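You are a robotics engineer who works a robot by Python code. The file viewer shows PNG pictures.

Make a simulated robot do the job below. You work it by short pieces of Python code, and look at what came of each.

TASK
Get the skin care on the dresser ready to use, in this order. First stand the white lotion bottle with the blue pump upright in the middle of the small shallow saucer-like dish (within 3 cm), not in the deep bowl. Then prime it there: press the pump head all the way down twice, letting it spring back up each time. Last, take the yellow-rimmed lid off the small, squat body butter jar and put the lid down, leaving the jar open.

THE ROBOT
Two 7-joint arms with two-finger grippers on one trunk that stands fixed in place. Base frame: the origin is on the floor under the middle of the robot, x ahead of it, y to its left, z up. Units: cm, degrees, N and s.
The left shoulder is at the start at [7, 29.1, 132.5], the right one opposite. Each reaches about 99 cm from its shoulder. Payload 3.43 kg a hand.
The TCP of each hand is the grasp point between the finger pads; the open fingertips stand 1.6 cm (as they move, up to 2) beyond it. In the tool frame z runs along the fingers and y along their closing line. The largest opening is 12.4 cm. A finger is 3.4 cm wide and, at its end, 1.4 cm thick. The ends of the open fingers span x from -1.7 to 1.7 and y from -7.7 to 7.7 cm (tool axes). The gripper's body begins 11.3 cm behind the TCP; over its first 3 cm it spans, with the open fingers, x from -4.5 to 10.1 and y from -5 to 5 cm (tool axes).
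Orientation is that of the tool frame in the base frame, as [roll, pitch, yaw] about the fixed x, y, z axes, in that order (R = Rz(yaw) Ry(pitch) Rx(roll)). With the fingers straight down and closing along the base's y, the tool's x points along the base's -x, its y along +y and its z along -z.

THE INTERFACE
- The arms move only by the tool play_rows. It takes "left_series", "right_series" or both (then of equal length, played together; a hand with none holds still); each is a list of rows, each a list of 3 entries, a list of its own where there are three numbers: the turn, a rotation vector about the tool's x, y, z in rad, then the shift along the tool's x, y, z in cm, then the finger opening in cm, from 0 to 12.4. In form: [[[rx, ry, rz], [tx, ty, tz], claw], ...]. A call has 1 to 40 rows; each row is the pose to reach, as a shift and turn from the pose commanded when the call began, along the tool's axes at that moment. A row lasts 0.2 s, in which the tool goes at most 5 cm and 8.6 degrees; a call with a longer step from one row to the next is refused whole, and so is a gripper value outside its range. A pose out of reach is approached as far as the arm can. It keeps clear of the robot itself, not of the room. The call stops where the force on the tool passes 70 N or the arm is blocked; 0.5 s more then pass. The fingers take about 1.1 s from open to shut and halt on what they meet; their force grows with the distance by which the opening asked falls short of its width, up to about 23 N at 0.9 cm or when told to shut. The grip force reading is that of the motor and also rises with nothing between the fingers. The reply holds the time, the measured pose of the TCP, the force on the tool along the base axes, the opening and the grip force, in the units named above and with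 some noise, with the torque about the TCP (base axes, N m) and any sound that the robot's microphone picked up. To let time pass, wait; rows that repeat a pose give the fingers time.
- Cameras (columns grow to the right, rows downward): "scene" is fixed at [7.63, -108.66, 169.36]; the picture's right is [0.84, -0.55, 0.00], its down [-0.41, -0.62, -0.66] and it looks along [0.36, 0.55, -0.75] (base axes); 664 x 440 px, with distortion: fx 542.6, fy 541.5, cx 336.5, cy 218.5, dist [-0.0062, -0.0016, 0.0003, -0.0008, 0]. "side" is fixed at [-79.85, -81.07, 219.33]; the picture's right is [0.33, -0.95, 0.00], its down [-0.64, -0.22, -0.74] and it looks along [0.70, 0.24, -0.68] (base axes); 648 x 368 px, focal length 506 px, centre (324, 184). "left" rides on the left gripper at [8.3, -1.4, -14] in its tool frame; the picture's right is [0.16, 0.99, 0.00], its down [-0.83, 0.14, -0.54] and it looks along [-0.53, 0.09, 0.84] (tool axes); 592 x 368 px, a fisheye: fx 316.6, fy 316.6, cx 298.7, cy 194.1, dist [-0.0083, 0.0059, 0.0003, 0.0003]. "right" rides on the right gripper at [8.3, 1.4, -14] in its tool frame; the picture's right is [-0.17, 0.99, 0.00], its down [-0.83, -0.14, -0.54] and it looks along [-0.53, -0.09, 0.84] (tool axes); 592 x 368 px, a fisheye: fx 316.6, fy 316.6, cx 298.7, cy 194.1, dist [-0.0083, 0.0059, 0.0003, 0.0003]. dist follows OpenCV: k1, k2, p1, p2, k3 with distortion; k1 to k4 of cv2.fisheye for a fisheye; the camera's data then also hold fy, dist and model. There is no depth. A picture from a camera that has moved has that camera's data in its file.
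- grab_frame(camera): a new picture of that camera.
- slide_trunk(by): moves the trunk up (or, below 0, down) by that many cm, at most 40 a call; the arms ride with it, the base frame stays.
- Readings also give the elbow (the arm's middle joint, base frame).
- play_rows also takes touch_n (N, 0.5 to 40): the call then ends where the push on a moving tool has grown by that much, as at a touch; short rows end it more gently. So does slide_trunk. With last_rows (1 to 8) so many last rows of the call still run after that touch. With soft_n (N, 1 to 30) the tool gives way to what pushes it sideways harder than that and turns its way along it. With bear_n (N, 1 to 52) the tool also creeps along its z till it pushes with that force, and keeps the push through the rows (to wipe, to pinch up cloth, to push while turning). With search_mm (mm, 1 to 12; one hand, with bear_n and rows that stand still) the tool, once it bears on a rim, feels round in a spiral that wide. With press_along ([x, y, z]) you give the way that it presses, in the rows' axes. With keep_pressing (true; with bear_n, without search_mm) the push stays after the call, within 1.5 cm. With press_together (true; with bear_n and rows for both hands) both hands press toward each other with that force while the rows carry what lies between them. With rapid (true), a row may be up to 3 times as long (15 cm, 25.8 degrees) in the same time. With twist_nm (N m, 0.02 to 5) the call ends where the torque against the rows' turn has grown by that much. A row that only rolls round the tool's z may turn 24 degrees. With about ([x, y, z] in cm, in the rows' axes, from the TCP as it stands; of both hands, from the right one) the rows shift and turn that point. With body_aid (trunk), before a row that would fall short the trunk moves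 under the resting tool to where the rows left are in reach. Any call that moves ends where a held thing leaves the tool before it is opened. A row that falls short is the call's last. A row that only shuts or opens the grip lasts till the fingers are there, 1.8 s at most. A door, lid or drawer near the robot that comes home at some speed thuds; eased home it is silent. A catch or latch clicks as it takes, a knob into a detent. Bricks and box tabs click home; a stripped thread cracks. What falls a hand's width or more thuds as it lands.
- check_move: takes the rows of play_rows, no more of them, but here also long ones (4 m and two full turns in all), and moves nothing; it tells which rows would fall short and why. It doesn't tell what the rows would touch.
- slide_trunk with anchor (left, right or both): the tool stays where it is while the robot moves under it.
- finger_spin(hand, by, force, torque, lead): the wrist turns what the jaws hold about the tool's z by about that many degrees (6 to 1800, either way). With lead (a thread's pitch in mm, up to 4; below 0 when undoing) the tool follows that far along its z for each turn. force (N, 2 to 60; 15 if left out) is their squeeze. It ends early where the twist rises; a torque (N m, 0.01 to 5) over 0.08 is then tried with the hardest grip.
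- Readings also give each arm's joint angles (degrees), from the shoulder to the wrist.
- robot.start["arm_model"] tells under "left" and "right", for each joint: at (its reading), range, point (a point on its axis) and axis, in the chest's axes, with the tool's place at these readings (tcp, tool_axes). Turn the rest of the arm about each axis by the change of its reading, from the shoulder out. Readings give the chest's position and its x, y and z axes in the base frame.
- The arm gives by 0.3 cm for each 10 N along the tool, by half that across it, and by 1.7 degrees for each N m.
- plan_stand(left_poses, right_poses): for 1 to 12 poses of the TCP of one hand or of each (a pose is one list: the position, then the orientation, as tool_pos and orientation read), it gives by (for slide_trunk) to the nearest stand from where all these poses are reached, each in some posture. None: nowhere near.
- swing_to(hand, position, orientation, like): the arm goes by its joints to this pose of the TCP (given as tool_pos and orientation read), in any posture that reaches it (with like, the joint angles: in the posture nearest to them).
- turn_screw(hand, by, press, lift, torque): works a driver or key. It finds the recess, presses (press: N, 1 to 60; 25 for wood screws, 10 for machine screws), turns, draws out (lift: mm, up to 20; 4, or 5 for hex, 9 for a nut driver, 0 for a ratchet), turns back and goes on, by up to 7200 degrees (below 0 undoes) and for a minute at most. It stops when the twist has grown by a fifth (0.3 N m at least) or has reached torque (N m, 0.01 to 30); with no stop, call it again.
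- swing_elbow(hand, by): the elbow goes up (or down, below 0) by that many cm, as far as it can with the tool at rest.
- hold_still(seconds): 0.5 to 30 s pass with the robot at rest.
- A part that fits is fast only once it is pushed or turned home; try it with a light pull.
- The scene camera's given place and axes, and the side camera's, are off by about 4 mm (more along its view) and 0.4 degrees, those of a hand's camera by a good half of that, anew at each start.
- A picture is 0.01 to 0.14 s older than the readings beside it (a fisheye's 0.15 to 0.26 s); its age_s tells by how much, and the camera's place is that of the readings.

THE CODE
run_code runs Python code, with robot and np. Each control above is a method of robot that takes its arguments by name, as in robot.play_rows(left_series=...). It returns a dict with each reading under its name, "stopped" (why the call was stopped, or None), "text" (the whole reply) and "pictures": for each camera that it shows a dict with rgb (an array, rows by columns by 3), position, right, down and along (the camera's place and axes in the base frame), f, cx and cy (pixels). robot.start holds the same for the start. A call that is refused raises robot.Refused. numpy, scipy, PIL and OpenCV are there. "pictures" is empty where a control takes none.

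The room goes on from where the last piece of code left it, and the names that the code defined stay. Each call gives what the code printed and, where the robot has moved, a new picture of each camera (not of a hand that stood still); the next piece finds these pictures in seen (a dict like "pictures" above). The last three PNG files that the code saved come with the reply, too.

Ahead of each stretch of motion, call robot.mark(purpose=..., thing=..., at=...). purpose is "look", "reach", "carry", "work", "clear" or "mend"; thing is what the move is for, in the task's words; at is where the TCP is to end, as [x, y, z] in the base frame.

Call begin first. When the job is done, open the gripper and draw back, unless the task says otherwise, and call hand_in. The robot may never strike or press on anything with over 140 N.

Request:
begin()

```text
The code runs in /workdir/runs/start0.
time: 0.0
left_tool_pos: [43.22, -2.24, 129.78]
left_orientation: [180.0, 0.1, -179.9]
left_contact_force: [0.5, -0.3, 0.8]
left_torque: [0.02, 0.01, 0.0]
left_opening: 12.42
left_gripper_force: 0.1
left_joint angles: [169.6, -1.3, -107.3, 94.3, -65.5, 53.0, -171.0]
left_elbow: [29.8, 25.14, 163.18]
right_tool_pos: [30.75, -47.58, 128.8]
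right_orientation: [-180.0, -0.1, -180.0]
right_contact_force: [-0.3, 0.1, -0.1]
right_torque: [-0.04, -0.05, -0.01]
right_opening: 12.41
right_gripper_force: 0.0
right_joint angles: [41.1, 133.6, 9.9, 129.3, -79.6, 49.6, 131.6]
right_elbow: [2.23, -56.68, 159.29]
trunk travel left (down, up): [-47.9, 11.2]
chest position: [5.19, -0.05, 133.35]
chest axes: [[0.9064, 0.0004, -0.4224], [-0.0004, 1.0, 0.0], [0.4224, 0.0002, 0.9064]]
at 0 s; pictures: scene, right, left, side
```

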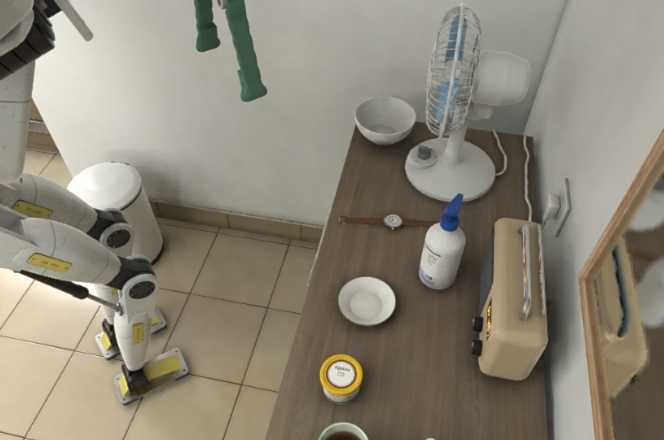

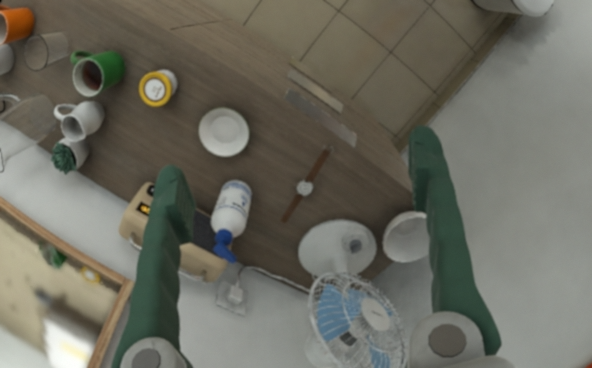

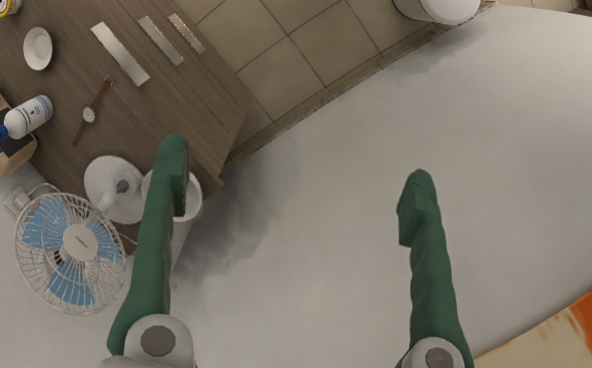

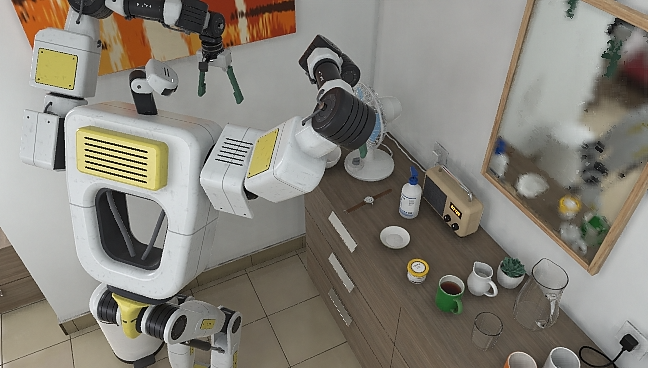

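```python
import cv2, json
from PIL import Image
from scipy.spatial.transform import Rotation as Rot
S=robot.start
print(S.keys())
for k,p in S['pictures'].items():
    print(k,{a:(b if a!='rgb' else b.shape) for a,b in p.items()})
print(json.dumps(S['arm_model'],default=str))
def crop(p,box,s,name):
    im=Image.fromarray(p['rgb']).crop(box); im=im.resize((im.width*s,im.height*s),Image.BICUBIC); im.save(name)
P=S['pictures']
crop(P['scene'],(280,160,560,440),4,'a.png')
crop(P['side'],(330,130,580,368),4,'b.png')
crop(P['right'],(0,0,400,320),3,'c.png')
```

```text
dict_keys(['stopped', 'text', 'time', 'left_tool_pos', 'left_orientation', 'left_contact_force', 'left_torque', 'left_opening', 'left_gripper_force', 'left_joint angles', 'left_elbow', 'right_tool_pos', 'right_orientation', 'right_contact_force', 'right_torque', 'right_opening', 'right_gripper_force', 'right_joint angles', 'right_elbow', 'trunk travel left (down, up)', 'chest position', 'chest axes', 'pictures', 'arm_model'])
scene {'position': array([   7.63, -108.66,  169.36]), 'right': array([ 0.8352, -0.5499,  0.    ]), 'down': array([-0.4113, -0.6248, -0.6637]), 'along': array([ 0.3649,  0.5543, -0.748 ]), 'f': 542.6, 'cx': 336.5, 'cy': 218.5, 'fy': 541.5, 'dist': array([-0.0062, -0.0016,  0.0003, -0.0008,  0.    ]), 'model': 'radial', 'age_s': 0.115, 'rgb': (440, 664, 3)}
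right {'position': array([ 22.37, -46.26, 142.51]), 'right': array([0.1646, 0.9864, 0.    ]), 'down': array([ 0.8308, -0.1387,  0.5391]), 'along': array([ 0.5317, -0.0887, -0.8423]), 'f': 316.6, 'cx': 298.7, 'cy': 194.1, 'fy': 316.6, 'dist': array([-0.0083,  0.0059,  0.0003,  0.0003]), 'model': 'fisheye', 'age_s': 0.206, 'rgb': (368, 592, 3)}
left {'position': array([ 35.11,  -3.64, 143.42]), 'right': array([-0.1676,  0.9858,  0.0012]), 'down': array([0.8308, 0.1405, 0.5386]), 'along': array([ 0.5308,  0.0913, -0.8425]), 'f': 316.6, 'cx': 298.7, 'cy': 194.1, 'fy': 316.6, 'dist': array([-0.0083,  0.0059,  0.0003,  0.0003]), 'model': 'fisheye', 'age_s': 0.186, 'rgb': (368, 592, 3)}
side {'position': array([-79.85, -81.07, 219.33]), 'right': array([ 0.3266, -0.9452,  0.    ]), 'down': array([-0.6393, -0.2209, -0.7365]), 'along': array([ 0.6961,  0.2406, -0.6764]), 'f': 505.5, 'cx': 324.0, 'cy': 184.0, 'age_s': 0.082, 'rgb': (368, 648, 3)}
{"left": {"at": [169.6, -1.3, -107.3, 94.28, -65.47, 53.01, -171.02], "range": [[-66.0, 170.0], [-23.0, 147.0], [-147.0, 147.0], [2.0, 144.0], [-84.0, 84.0], [-115.0, 115.0], [-172.0, 172.0]], "point": [[2.0, 21.61, 0.0], [2.0, 29.1, 0.0], [4.08, 28.84, 11.35], [9.87, 25.16, 37.6], [18.06, -1.27, 36.66], [25.84, -2.26, 34.95], [28.16, -2.26, 29.97]], "axis": [[0.0, -1.0, 0.0], [-0.9836, 0.0, 0.1806], [-0.1805, 0.0227, -0.9833], [0.9403, 0.2972, -0.1658], [-0.2015, 0.0938, -0.975], [0.141, 0.9878, 0.0659], [-0.4222, -0.0002, 0.9065]], "slides": [false, false, false, false, false, false, false], "tcp": [36.19, -2.26, 12.74], "tool_axes": [[-0.9065, -0.0005, -0.4222], [-0.0005, 1.0, 0.0], [0.4222, 0.0002, -0.9065]]}, "right": {"at": [41.06, 133.65, 9.85, 129.31, -79.58, 49.58, 131.56], "range": [[-66.0, 170.0], [-23.0, 147.0], [-147.0, 147.0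], [2.0, 144.0], [-84.0, 84.0], [-115.0, 115.0], [-172.0, 172.0]], "point": [[2.0, -21.6, 0.0], [2.0, -29.1, 0.0], [-3.23, -37.45, 6.01], [-13.32, -56.56, 22.4], [8.87, -43.0, 31.89], [14.74, -47.58, 28.89], [17.07, -47.57, 23.9]], "axis": [[0.0, -1.0, 0.0], [-0.754, 0.0, -0.6569], [-0.4534, -0.7236, 0.5204], [-0.5973, 0.68, 0.4252], [0.0683, -0.4851, 0.8718], [0.678, 0.6637, 0.3161], [0.4226, 0.0001, -0.9063]], "slides": [false, false, false, false, false, false, false], "tcp": [25.09, -47.57, 6.68], "tool_axes": [[-0.9063, -0.0003, -0.4226], [-0.0003, 1.0, 0.0], [0.4226, 0.0001, -0.9063]]}}
at 0 s; pictures: a.png, b.png, c.png
```

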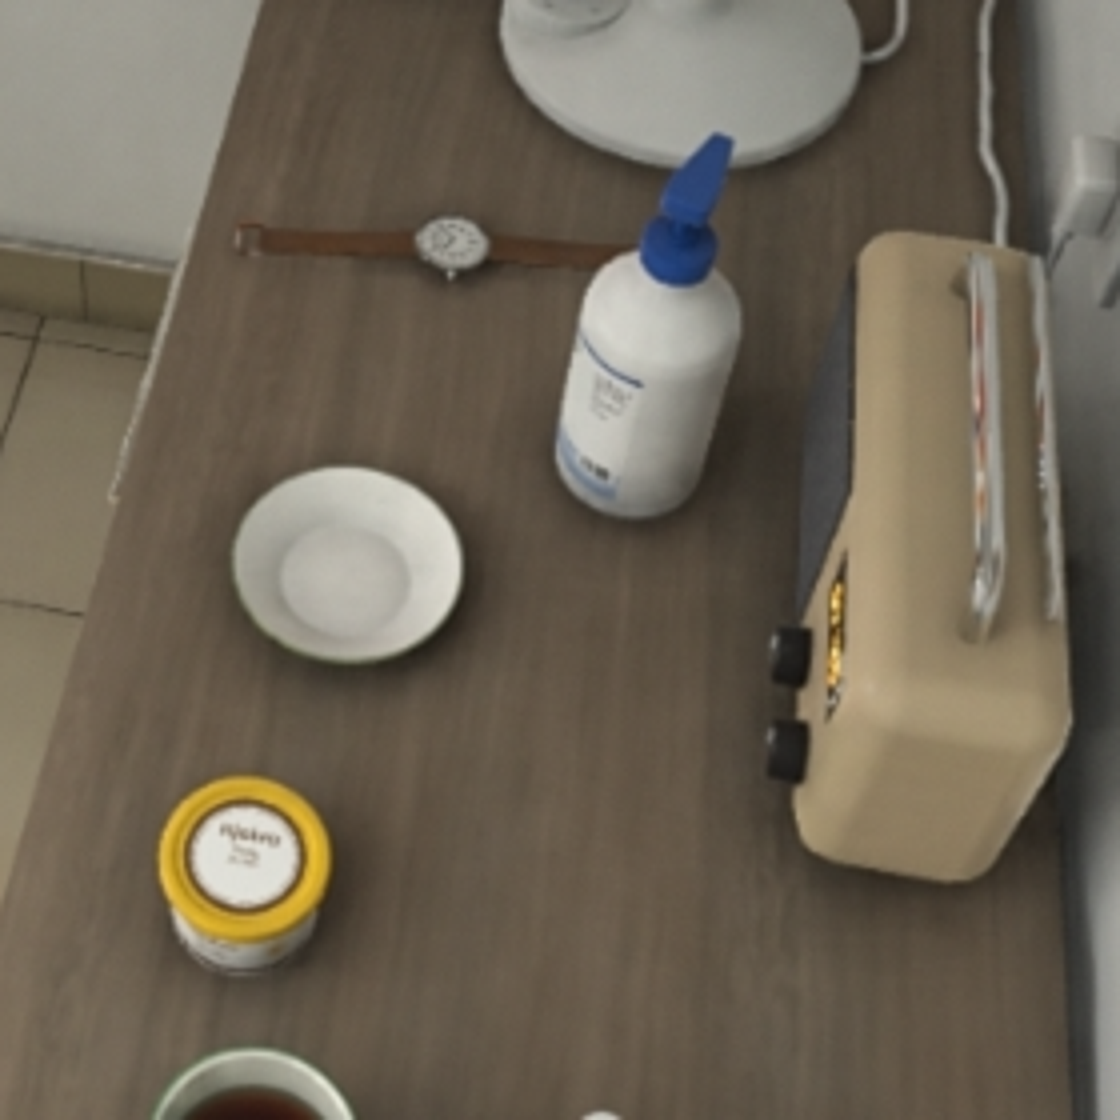

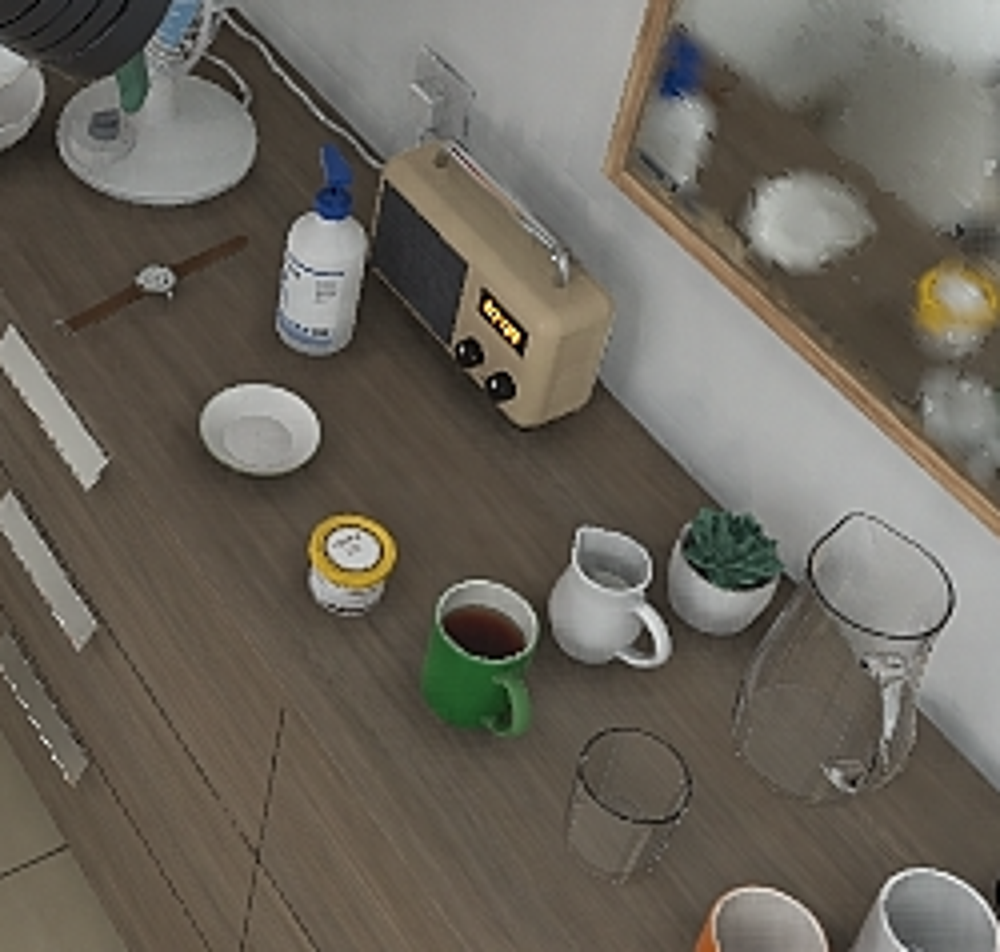

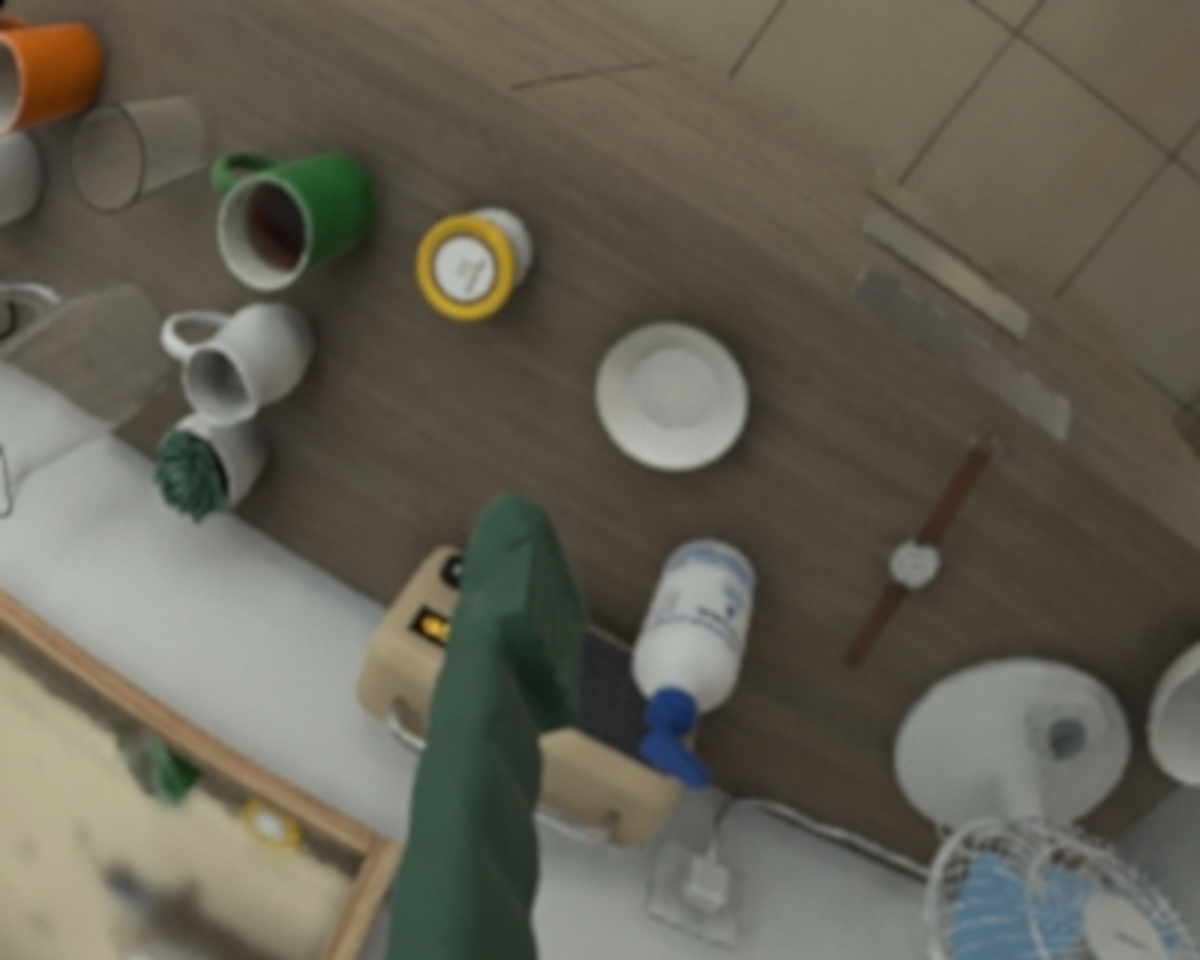

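```python
def Kmat(p): return np.array([[p['f'],0,p['cx']],[0,p.get('fy',p['f']),p['cy']],[0,0,1.]])
def Rc(p): return np.array([p['right'],p['down'],p['along']],float)
def ray(p,uv):
    uv=np.array(uv,float).reshape(1,1,2)
    if p.get('model')=='fisheye':
        n=cv2.fisheye.undistortPoints(uv,Kmat(p),np.array(p['dist'],float)).ravel()
    elif 'dist' in p:
        n=cv2.undistortPoints(uv,Kmat(p),np.array(p['dist'],float)).ravel()
    else:
        n=np.array([(uv[0,0,0]-p['cx'])/p['f'],(uv[0,0,1]-p['cy'])/p['f']])
    d=Rc(p).T@np.array([n[0],n[1],1]); return np.array(p['position'],float),d/np.linalg.norm(d)
def proj(p,X):
    X=np.atleast_2d(np.array(X,float)); C=(X-np.array(p['position']))@Rc(p).T
    if p.get('model')=='fisheye':
        r=np.hypot(C[:,0],C[:,1]); th=np.arctan2(r,C[:,2]); k=p['dist']
        td=th*(1+k[0]*th**2+k[1]*th**4+k[2]*th**6+k[3]*th**8); r=np.maximum(r,1e-9)
        return np.c_[p['f']*td*C[:,0]/r+p['cx'],p['fy']*td*C[:,1]/r+p['cy']]
    d=np.array(p['dist'],float) if 'dist' in p else np.zeros(5)
    return cv2.projectPoints(C.reshape(-1,1,3),np.zeros(3),np.zeros(3),Kmat(p),d)[0].reshape(-1,2)
def tri(obs):
    A=np.zeros((3,3));b=np.zeros(3);rs=[]
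    for p,uv in obs:
        o,d=ray(p,uv);M=np.eye(3)-np.outer(d,d);A+=M;b+=M@o;rs.append((o,M))
    X=np.linalg.solve(A,b);return X.round(2),[round(float(np.linalg.norm(M@(X-o))),2) for o,M in rs]
def onz(p,uv,z):
    o,d=ray(p,uv);return (o+d*(z-o[2])/d[2]).round(2)
sc,sd,rc,lc=P['scene'],P['side'],P['right'],P['left']
A=lambda x,y:(280+x/4-.5,160+y/4-.5)
B=lambda x,y:(330+x/4-.5,130+y/4-.5)
C=lambda x,y:(x/3-.5,y/3-.5)
print('lid top',tri([(sc,A(246,855)),(sd,B(353,549)),(rc,C(465,269))]))
print('watch',tri([(sc,A(452,243)),(sd,B(155,278)),(rc,C(914,565)),(lc,(89,115))]))
print('dish rim',tri([(sc,A(348,563)),(sd,B(260,428)),(rc,C(671,396)),(lc,(37,48))]))
print('dish floor',tri([(sc,A(346,580)),(sd,B(256,438)),(rc,C(673,387))]))
print('nozzle tip',tri([(sc,A(722,138)),(sd,B(328,148)),(rc,C(702,783))]))
print('collar',tri([(sc,A(678,250)),(sd,B(333,203)),(rc,C(671,710))]))
print('strap end',tri([(sd,B(246,241)),(rc,C(850,664)),(lc,(74,144))]))
print('buckle',tri([(sc,A(240,238)),(sd,B(62,326)),(rc,C(988,441)),(lc,(111,77))]))
print('mug rim',tri([(sd,B(487,620)),(rc,C(264,232))]))
crop(lc,(0,0,260,330),3,'a.png')
crop(sc,(330,0,600,230),4,'b.png')
```

```text
lid top (array([ 30.  , -75.87,  85.53]), [0.48, 0.42, 0.09])
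watch (array([ 60.69, -50.67,  80.36]), [0.67, 0.28, 0.79, 0.54])
dish rim (array([ 43.29, -65.11,  82.12]), [0.58, 0.32, 0.69, 0.55])
dish floor (array([ 42.5 , -65.26,  81.82]), [0.49, 0.23, 0.28])
nozzle tip (array([ 61.87, -65.35, 100.59]), [0.61, 0.36, 0.32])
collar (array([ 58.57, -67.02,  97.02]), [0.48, 0.19, 0.33])
strap end (array([ 70.21, -58.06,  78.71]), [0.23, 0.33, 0.14])
buckle (array([ 51.35, -43.82,  80.1 ]), [0.67, 0.43, 0.77, 0.57])
mug rim (array([ 22.71, -87.52,  89.65]), [0.07, 0.07])
at 0 s; pictures: a.png, b.png
```

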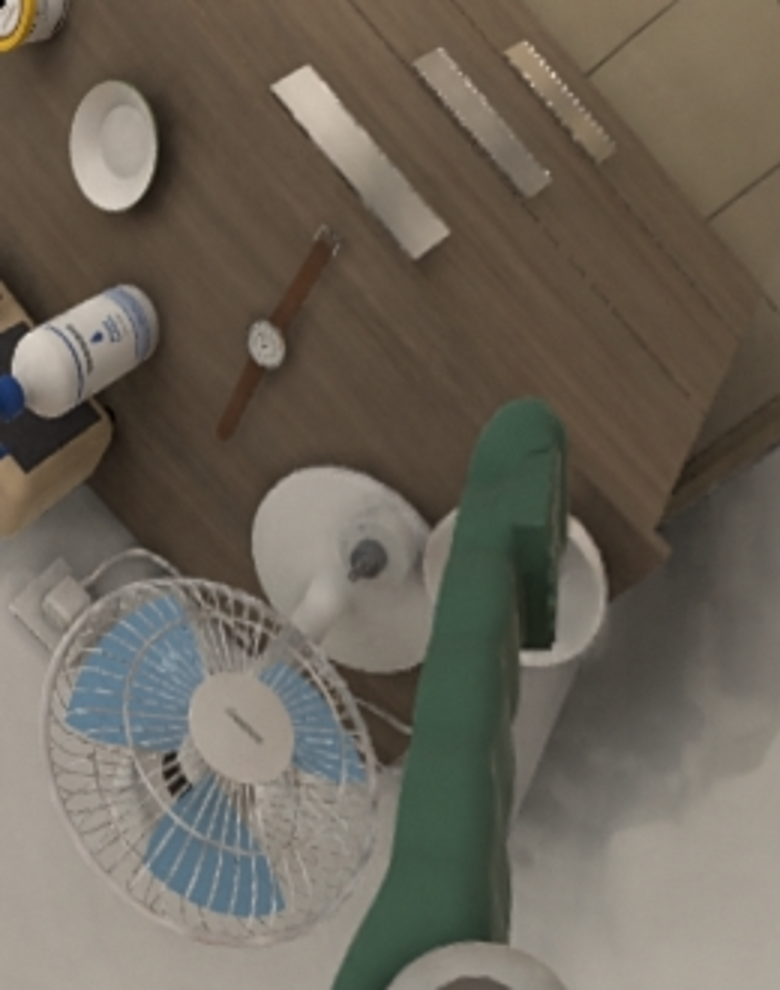

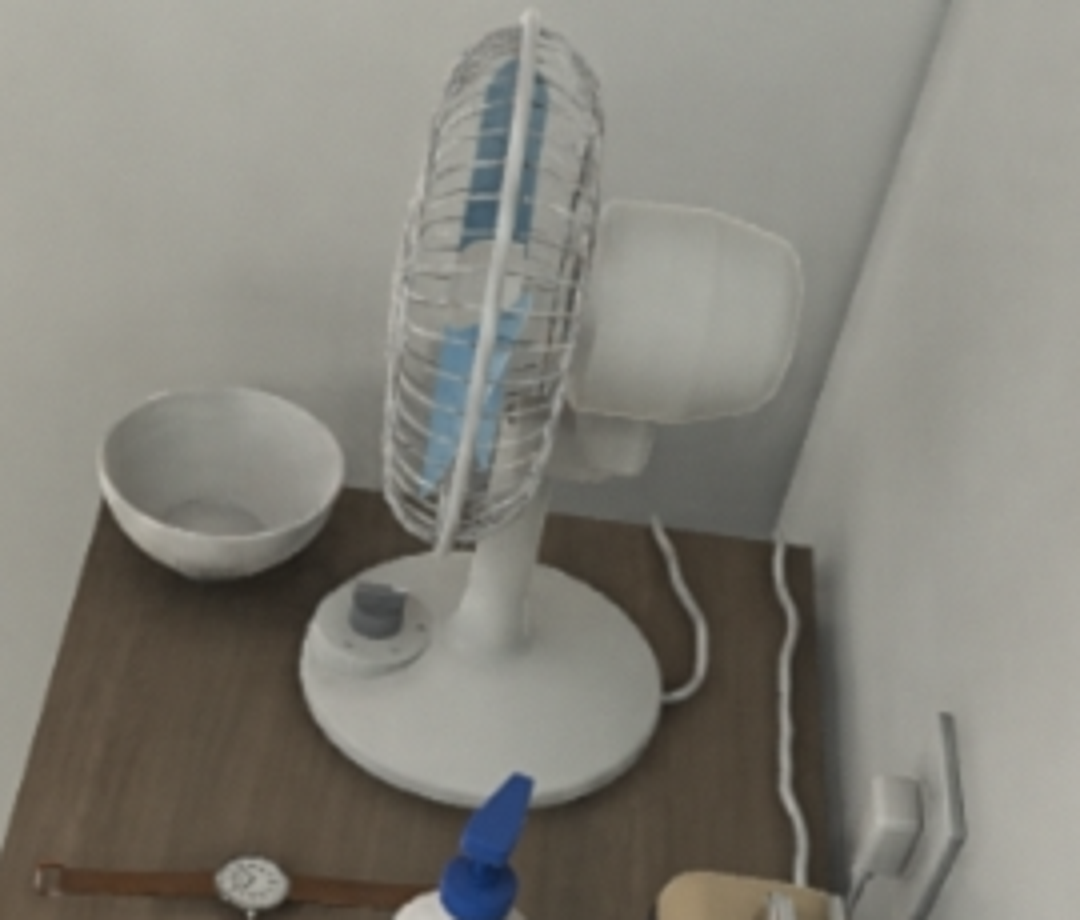

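```python
def avg(cam,n=6):
    fr=[robot.grab_frame(camera=cam)['pictures'][cam] for _ in range(n)]
    p=dict(fr[-1]); p['rgb']=np.mean([f['rgb'].astype(float) for f in fr],0).round().astype(np.uint8); return p
P0={c:avg(c) for c in ['scene','side','right','left']}
sc,sd,rc,lc=P0['scene'],P0['side'],P0['right'],P0['left']
def cropim(p,box,s,g=1.0):
    a=(255*(p['rgb']/255.)**g).astype(np.uint8)
    im=Image.fromarray(a).crop(box); return im.resize((im.width*s,im.height*s),Image.LANCZOS)
def tile(ims,name):
    W=sum(i.width for i in ims);H=max(i.height for i in ims);o=Image.new('RGB',(W,H));x=0
    for i in ims:o.paste(i,(x,0));x+=i.width
    o.save(name)
tile([cropim(sc,(312,348,372,408),8,.8),cropim(sd,(398,251,438,291),12,.8),cropim(rc,(128,58,188,118),8,.8)],'a.png')
tile([cropim(sc,(410,185,475,295),8,.8),cropim(sd,(390,160,430,225),12,.8),cropim(rc,(200,170,260,270),8,.8)],'b.png')
tile([cropim(sd,(170,0,420,200),5,.8)],'c.png')
```

```text
at 0 s; pictures: a.png, b.png, c.png
```

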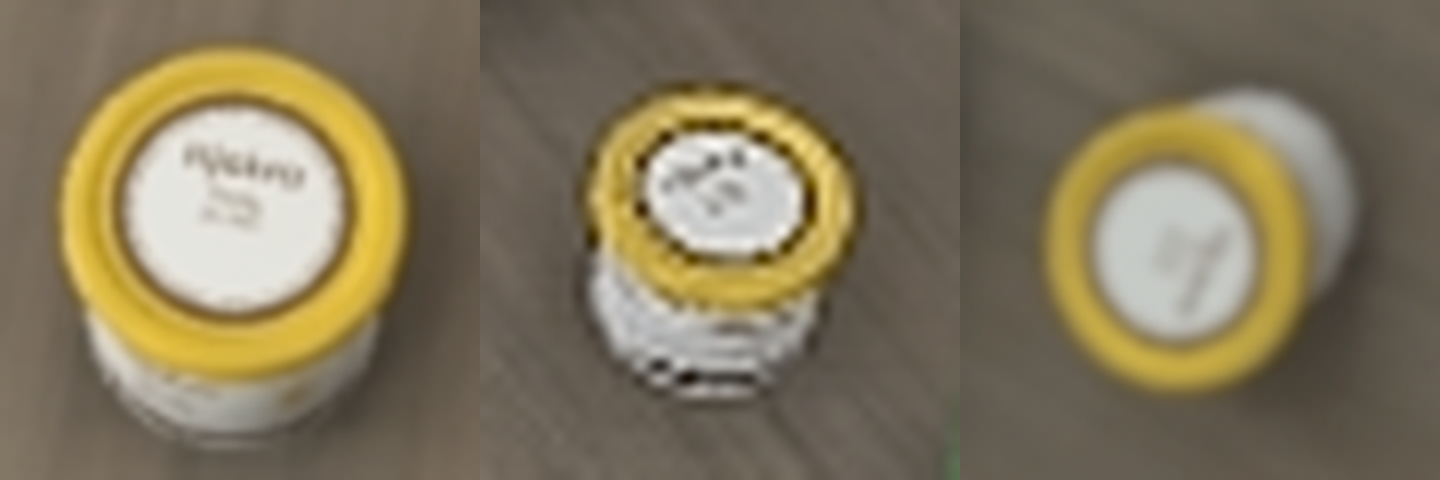

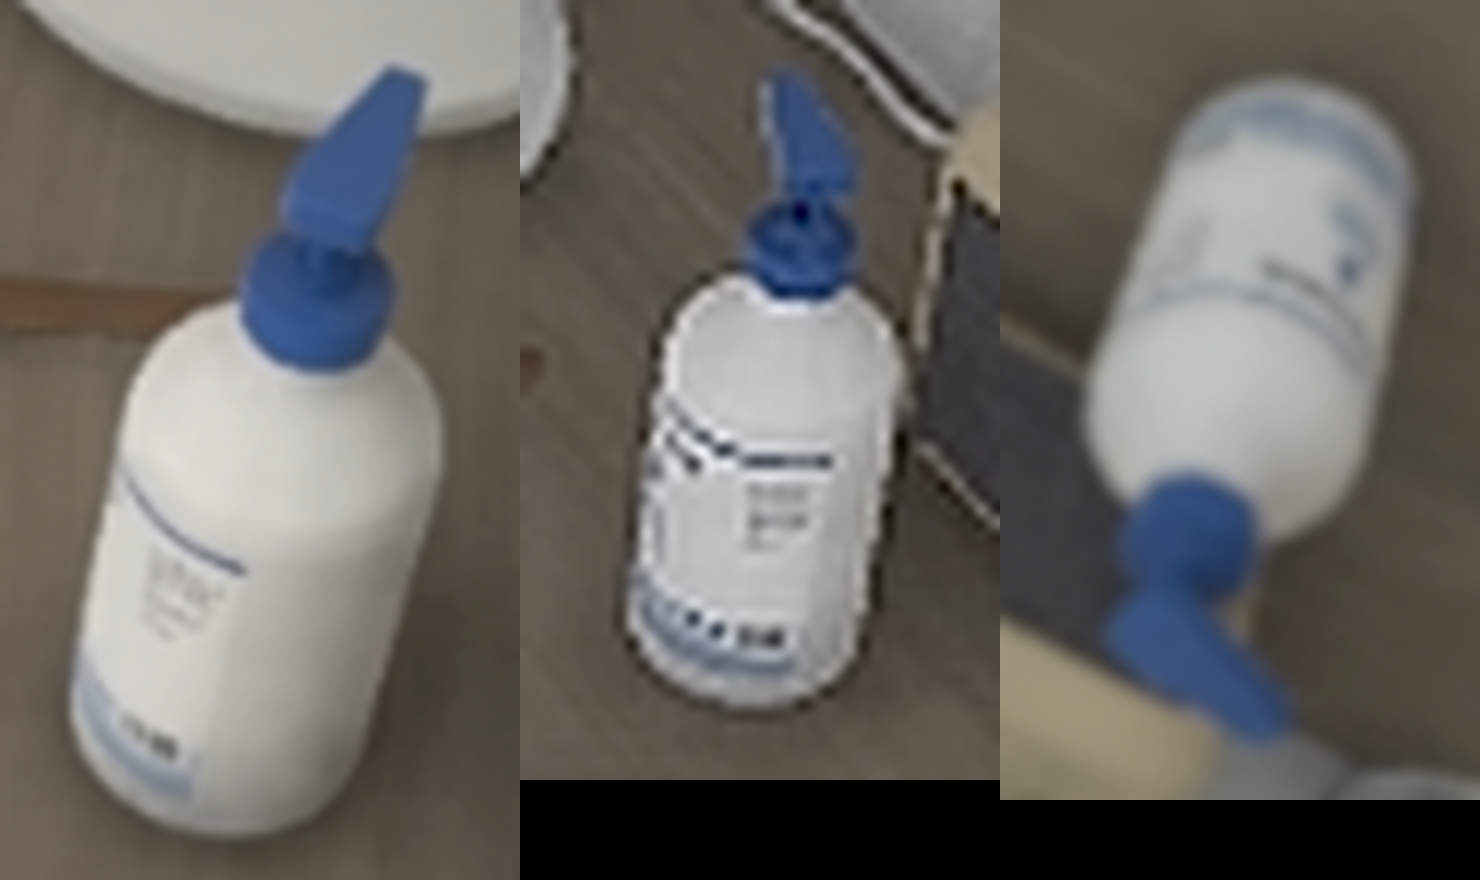

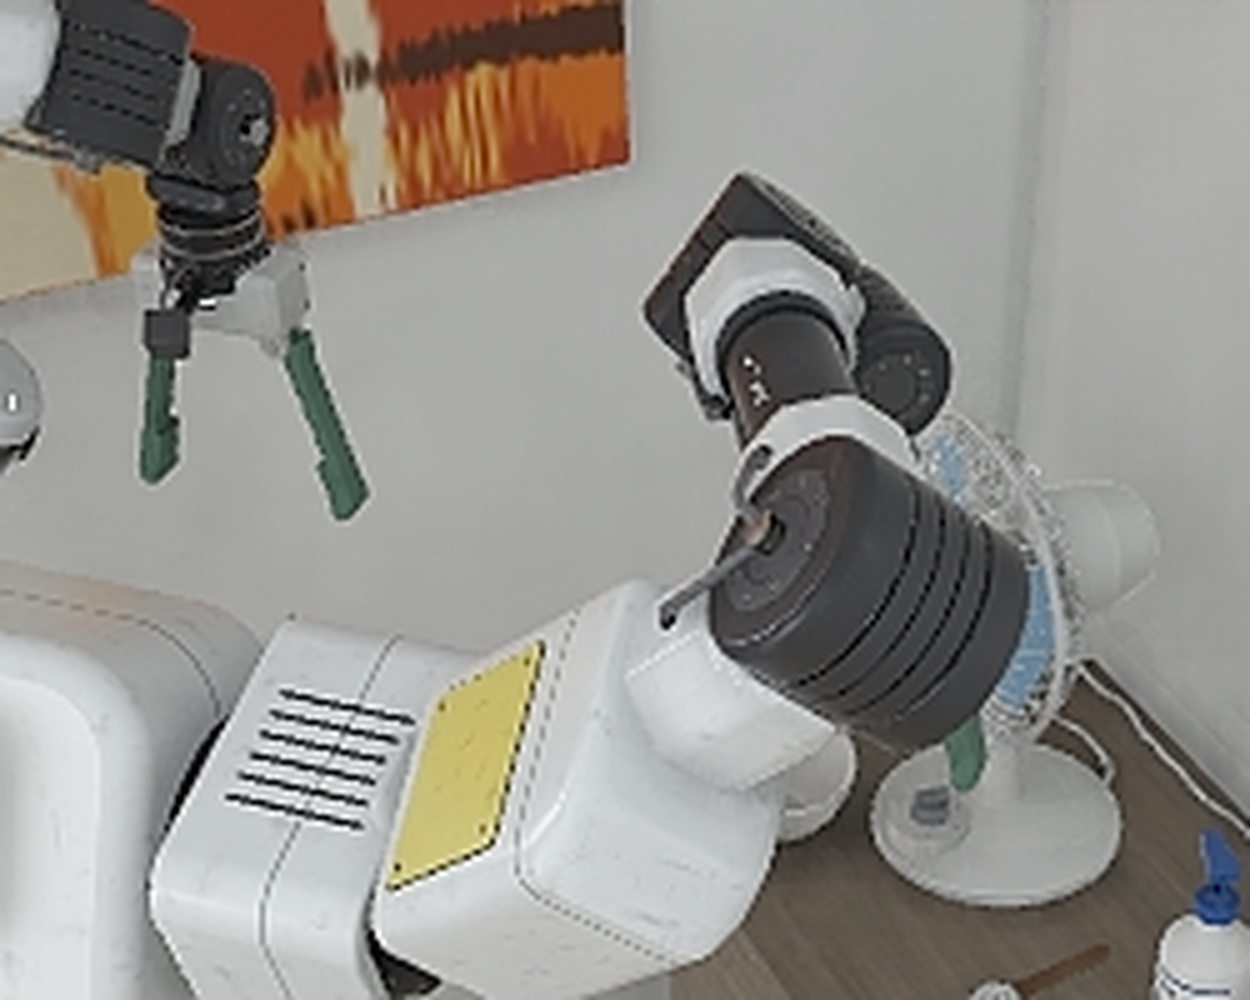

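```python
from scipy.optimize import least_squares
from scipy.ndimage import map_coordinates, gaussian_filter
def edge_pts(p,c,rmin,rmax,chan,n=48,sign=-1,angs=None):
    im=chan(p['rgb'].astype(float)); pts=[]
    for a in (np.linspace(0,2*np.pi,n,endpoint=False) if angs is None else angs):
        r=np.arange(rmin,rmax,.1); x=c[0]+r*np.cos(a); y=c[1]+r*np.sin(a)
        v=gaussian_filter(map_coordinates(im,[y,x],order=1),5); g=np.gradient(v)*sign; i=np.argmax(g); pts.append((x[i],y[i]))
    return np.array(pts)
gray=lambda a:a.mean(2)
yel=lambda a:(a[...,0]+a[...,1])/2-a[...,2]
blu=lambda a:a[...,2]-a[...,0]
cams={'scene':sc,'side':sd,'right':rc,'left':lc}
dishE={'scene':edge_pts(sc,A(348,563),20,35,gray),'side':edge_pts(sd,B(260,428),8,20,gray),'right':edge_pts(rc,C(671,396),18,32,gray),'left':edge_pts(lc,(37.5,48.3),10,28,gray)}
lidE={'scene':edge_pts(sc,A(246,857),17,27,yel),'side':edge_pts(sd,B(353,551),7,15,yel),'right':edge_pts(rc,C(466,267),13,22,yel)}
F=lambda x,y:(330+x/4-.5,y/4-.5)
feat={
 'label':{'scene':(312+234/8-.5,348+208/8-.5),'side':(398+(726-480)/12-.5,251+193/12-.5),'right':(128+(1175-960)/8-.5,58+253/8-.5)},
 'watch':{'scene':A(452,242),'side':B(155,278),'right':C(914,565),'left':C(266,344)},
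 'nozzle':{'scene':(410+408/8-.5,185+70/8-.5),'side':(390+(781-520)/12-.5,160+72/12-.5),'right':(200+(1275-1000)/8-.5,170+735/8-.5)},
 'strap':{'side':B(246,241),'right':C(850,664),'left':C(223,437)},
 'knob':{'scene':F(378,597),'side':B(106,118),'right':C(1068,742),'left':C(365,563)},
}
def adj(p,v):
    q=dict(p); R=Rot.from_rotvec(np.radians(v[3:])).as_matrix(); q['position']=p['position']+v[:3]
    for k in['right','down','along']: q[k]=R@p[k]
    return q
def circ_res(p,pts,c,r):
    out=[]
    for uv in pts:
        o,d=ray(p,uv);t=(c[2]-o[2])/d[2];X=o+d*t
        u=(X-c)/np.linalg.norm(X-c); out.append((np.linalg.norm(X-c)-r)*p['f']/t)
    return np.array(out)
names=list(cams); fk=list(feat)
x0=np.r_[np.zeros(24),43.3,-65.1,82,5.7,np.concatenate([tri([(cams[c],uv) for c,uv in feat[f].items()])[0] for f in fk])]
def res(x):
    cs={n:adj(cams[n],x[6*i:6*i+6]) for i,n in enumerate(names)};r=[]
    for i,n in enumerate(names):
        s=1 if n in('scene','side') else .6
        r+=list(x[6*i:6*i+3]/(.3*s))+list(x[6*i+3:6*i+6]/(.28*s))
    for n in names: r+=list(circ_res(cs[n],dishE[n][::3],x[24:27],x[27])/.6)
    for j,f in enumerate(fk):
        for n,uv in feat[f].items(): r+=list((proj(cs[n],x[28+3*j:31+3*j])[0]-uv)/(.3 if f in('label','watch') else .7))
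    return np.array(r)
sol=least_squares(res,x0,loss='soft_l1');x=sol.x
print(x[:24].reshape(4,6).round(2),'dish',x[24:28].round(2),{f:x[28+3*j:31+3*j].round(2) for j,f in enumerate(fk)},sol.cost)
corr={n:x[6*i:6*i+6].copy() for i,n in enumerate(names)}
cs={n:adj(cams[n],corr[n]) for n in names}
s2=least_squares(lambda v:np.concatenate([circ_res(cs[n],lidE[n],v[:3],v[3]) for n in lidE]),[30,-76,85,3.6],loss='soft_l1');print('lid',s2.x.round(2),s2.cost)
def ortho(p,z,xr=(0,100),yr=(-115,-15),s=10):
    xs=np.arange(xr[0],xr[1],1/s);ys=np.arange(yr[1],yr[0],-1/s);X,Y=np.meshgrid(xs,ys)
    uv=proj(p,np.c_[X.ravel(),Y.ravel(),np.full(X.size,z)]).reshape(*X.shape,2).astype(np.float32)
    im=cv2.remap(p['rgb'],uv[...,0],uv[...,1],cv2.INTER_CUBIC)
    for gx in range(int(np.ceil(xr[0]/10))*10,int(xr[1]),10):
        cv2.line(im,(int((gx-xr[0])*s),0),(int((gx-xr[0])*s),im.shape[0]),(0,255,255),1);cv2.putText(im,str(gx),(int((gx-xr[0])*s)+2,14),0,.5,(255,0,0),1)
    for gy in range(int(np.ceil(yr[0]/10))*10,int(yr[1]),10):
        cv2.line(im,(0,int((yr[1]-gy)*s)),(im.shape[1],int((yr[1]-gy)*s)),(0,255,255),1);cv2.putText(im,str(gy),(2,int((yr[1]-gy)*s)-2),0,.5,(255,0,0),1)
    return Image.fromarray(im)
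ortho(cs['scene'],79.5).save('a.png');ortho(cs['side'],79.5).save('b.png')
```

```text
[[ 0.01 -0.16 -0.11 -0.59  0.12  0.05]
 [-0.    0.01 -0.03 -0.04  0.06 -0.01]
 [ 0.12  0.06 -0.03  0.11 -0.07  0.07]
 [-0.12 -0.01  0.08 -0.07  0.07 -0.35]] dish [ 43.27 -65.52  81.68   5.42] {'label': array([ 30.27, -76.27,  84.43]), 'watch': array([ 60.57, -51.09,  79.96]), 'nozzle': array([ 62.79, -65.44,  99.65]), 'strap': array([ 69.89, -58.04,  79.08]), 'knob': array([ 77.13, -40.71,  84.57])} 9.830867151819932
lid [ 30.21 -76.26  84.32   3.61] 8.234874287475858
at 0 s; pictures: a.png, b.png
```

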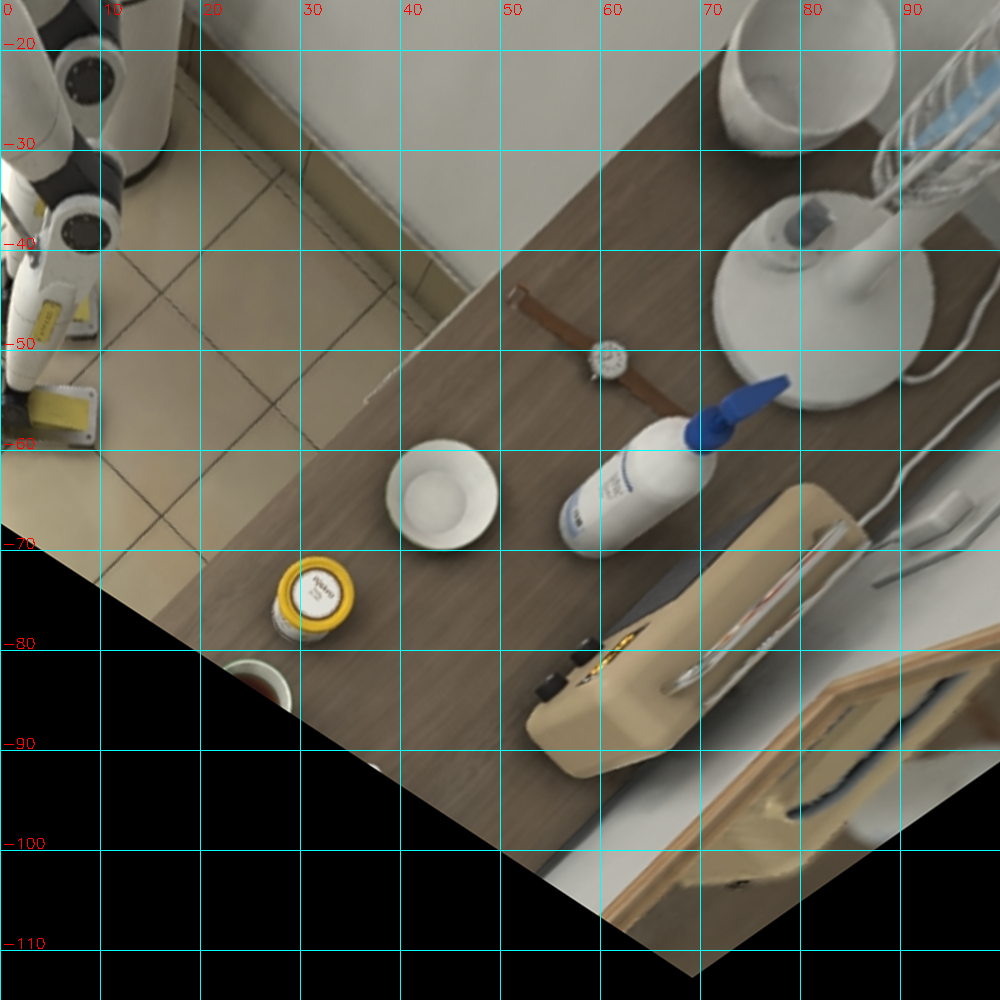

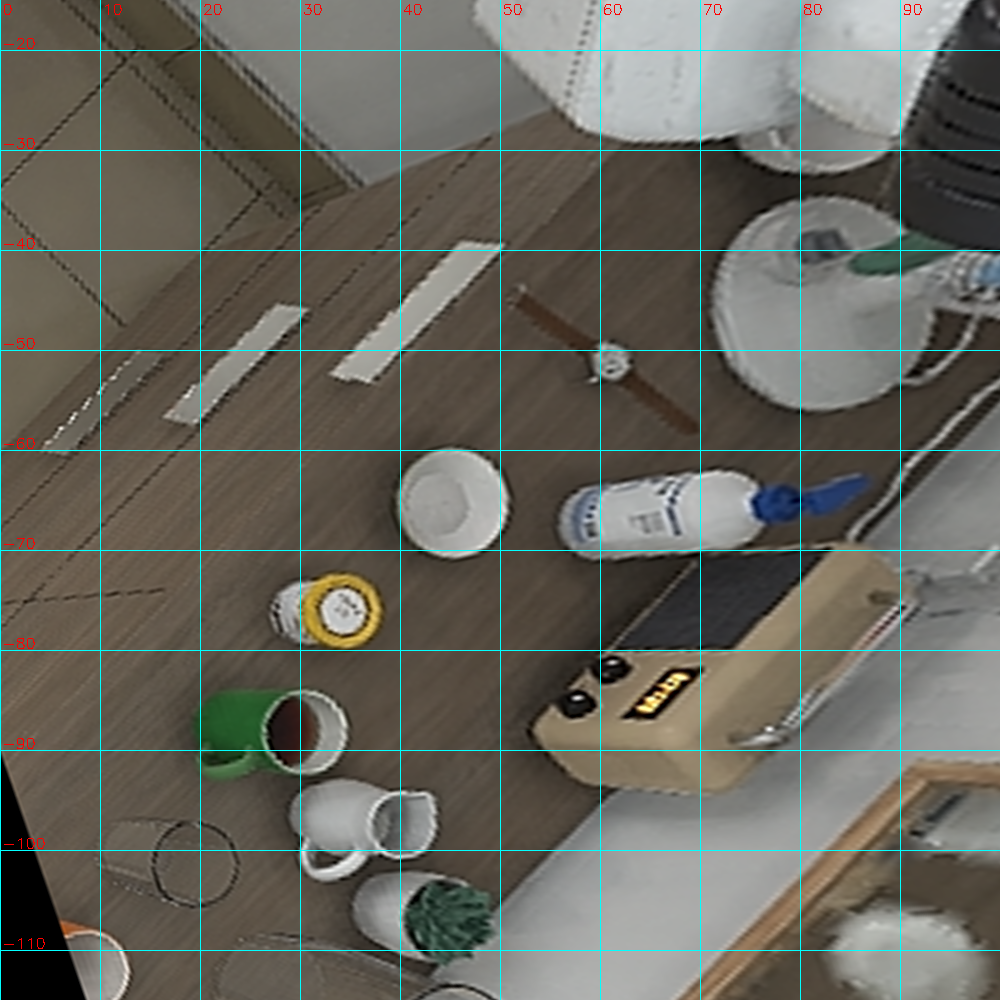

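```python
def overlay(p,box,s,curves,g=.8):
    im=np.array(cropim(p,box,s,g))
    for cv,col in curves:
        uv=(proj(p,cv)+.5-np.array(box[:2]))*s
        if len(uv)==1: cv2.circle(im,tuple(uv[0].round().astype(int)),3,col,-1)
        else: cv2.polylines(im,[uv.round().astype(np.int32)],False,col,1,cv2.LINE_AA)
    return Image.fromarray(im)
def circle(c,r):
    a=np.linspace(0,2*np.pi,60);return np.c_[c[0]+r*np.cos(a),c[1]+r*np.sin(a),np.full(60,c[2])]
def bottle_curves(bx,by,z0):
    return [(circle((bx,by,z0+h),r),(255,0,0)) for h,r in[(0,3.2),(.7,3.7),(12,3.7),(15.6,1.65),(17.4,1.65)]]+[(np.array([[bx,by,z0+20.6]]),(255,255,0))]
cv=bottle_curves(59.1,-67.25,79.2)
tile([overlay(cs['scene'],(410,185,475,295),8,cv),overlay(cs['side'],(390,160,430,225),12,cv),overlay(cs['right'],(200,170,260,270),8,cv)],'a.png')
tile([cropim(lc,(100,120,220,368),4,.6),cropim(lc,(380,150,490,368),4,.6),cropim(rc,(390,115,520,368),4,.6)],'b.png')
tile([cropim(sc,(180,0,280,110),8,.6),cropim(sd,(190,40,250,110),12,.6)],'c.png')
```

```text
at 0 s; pictures: a.png, b.png, c.png
```

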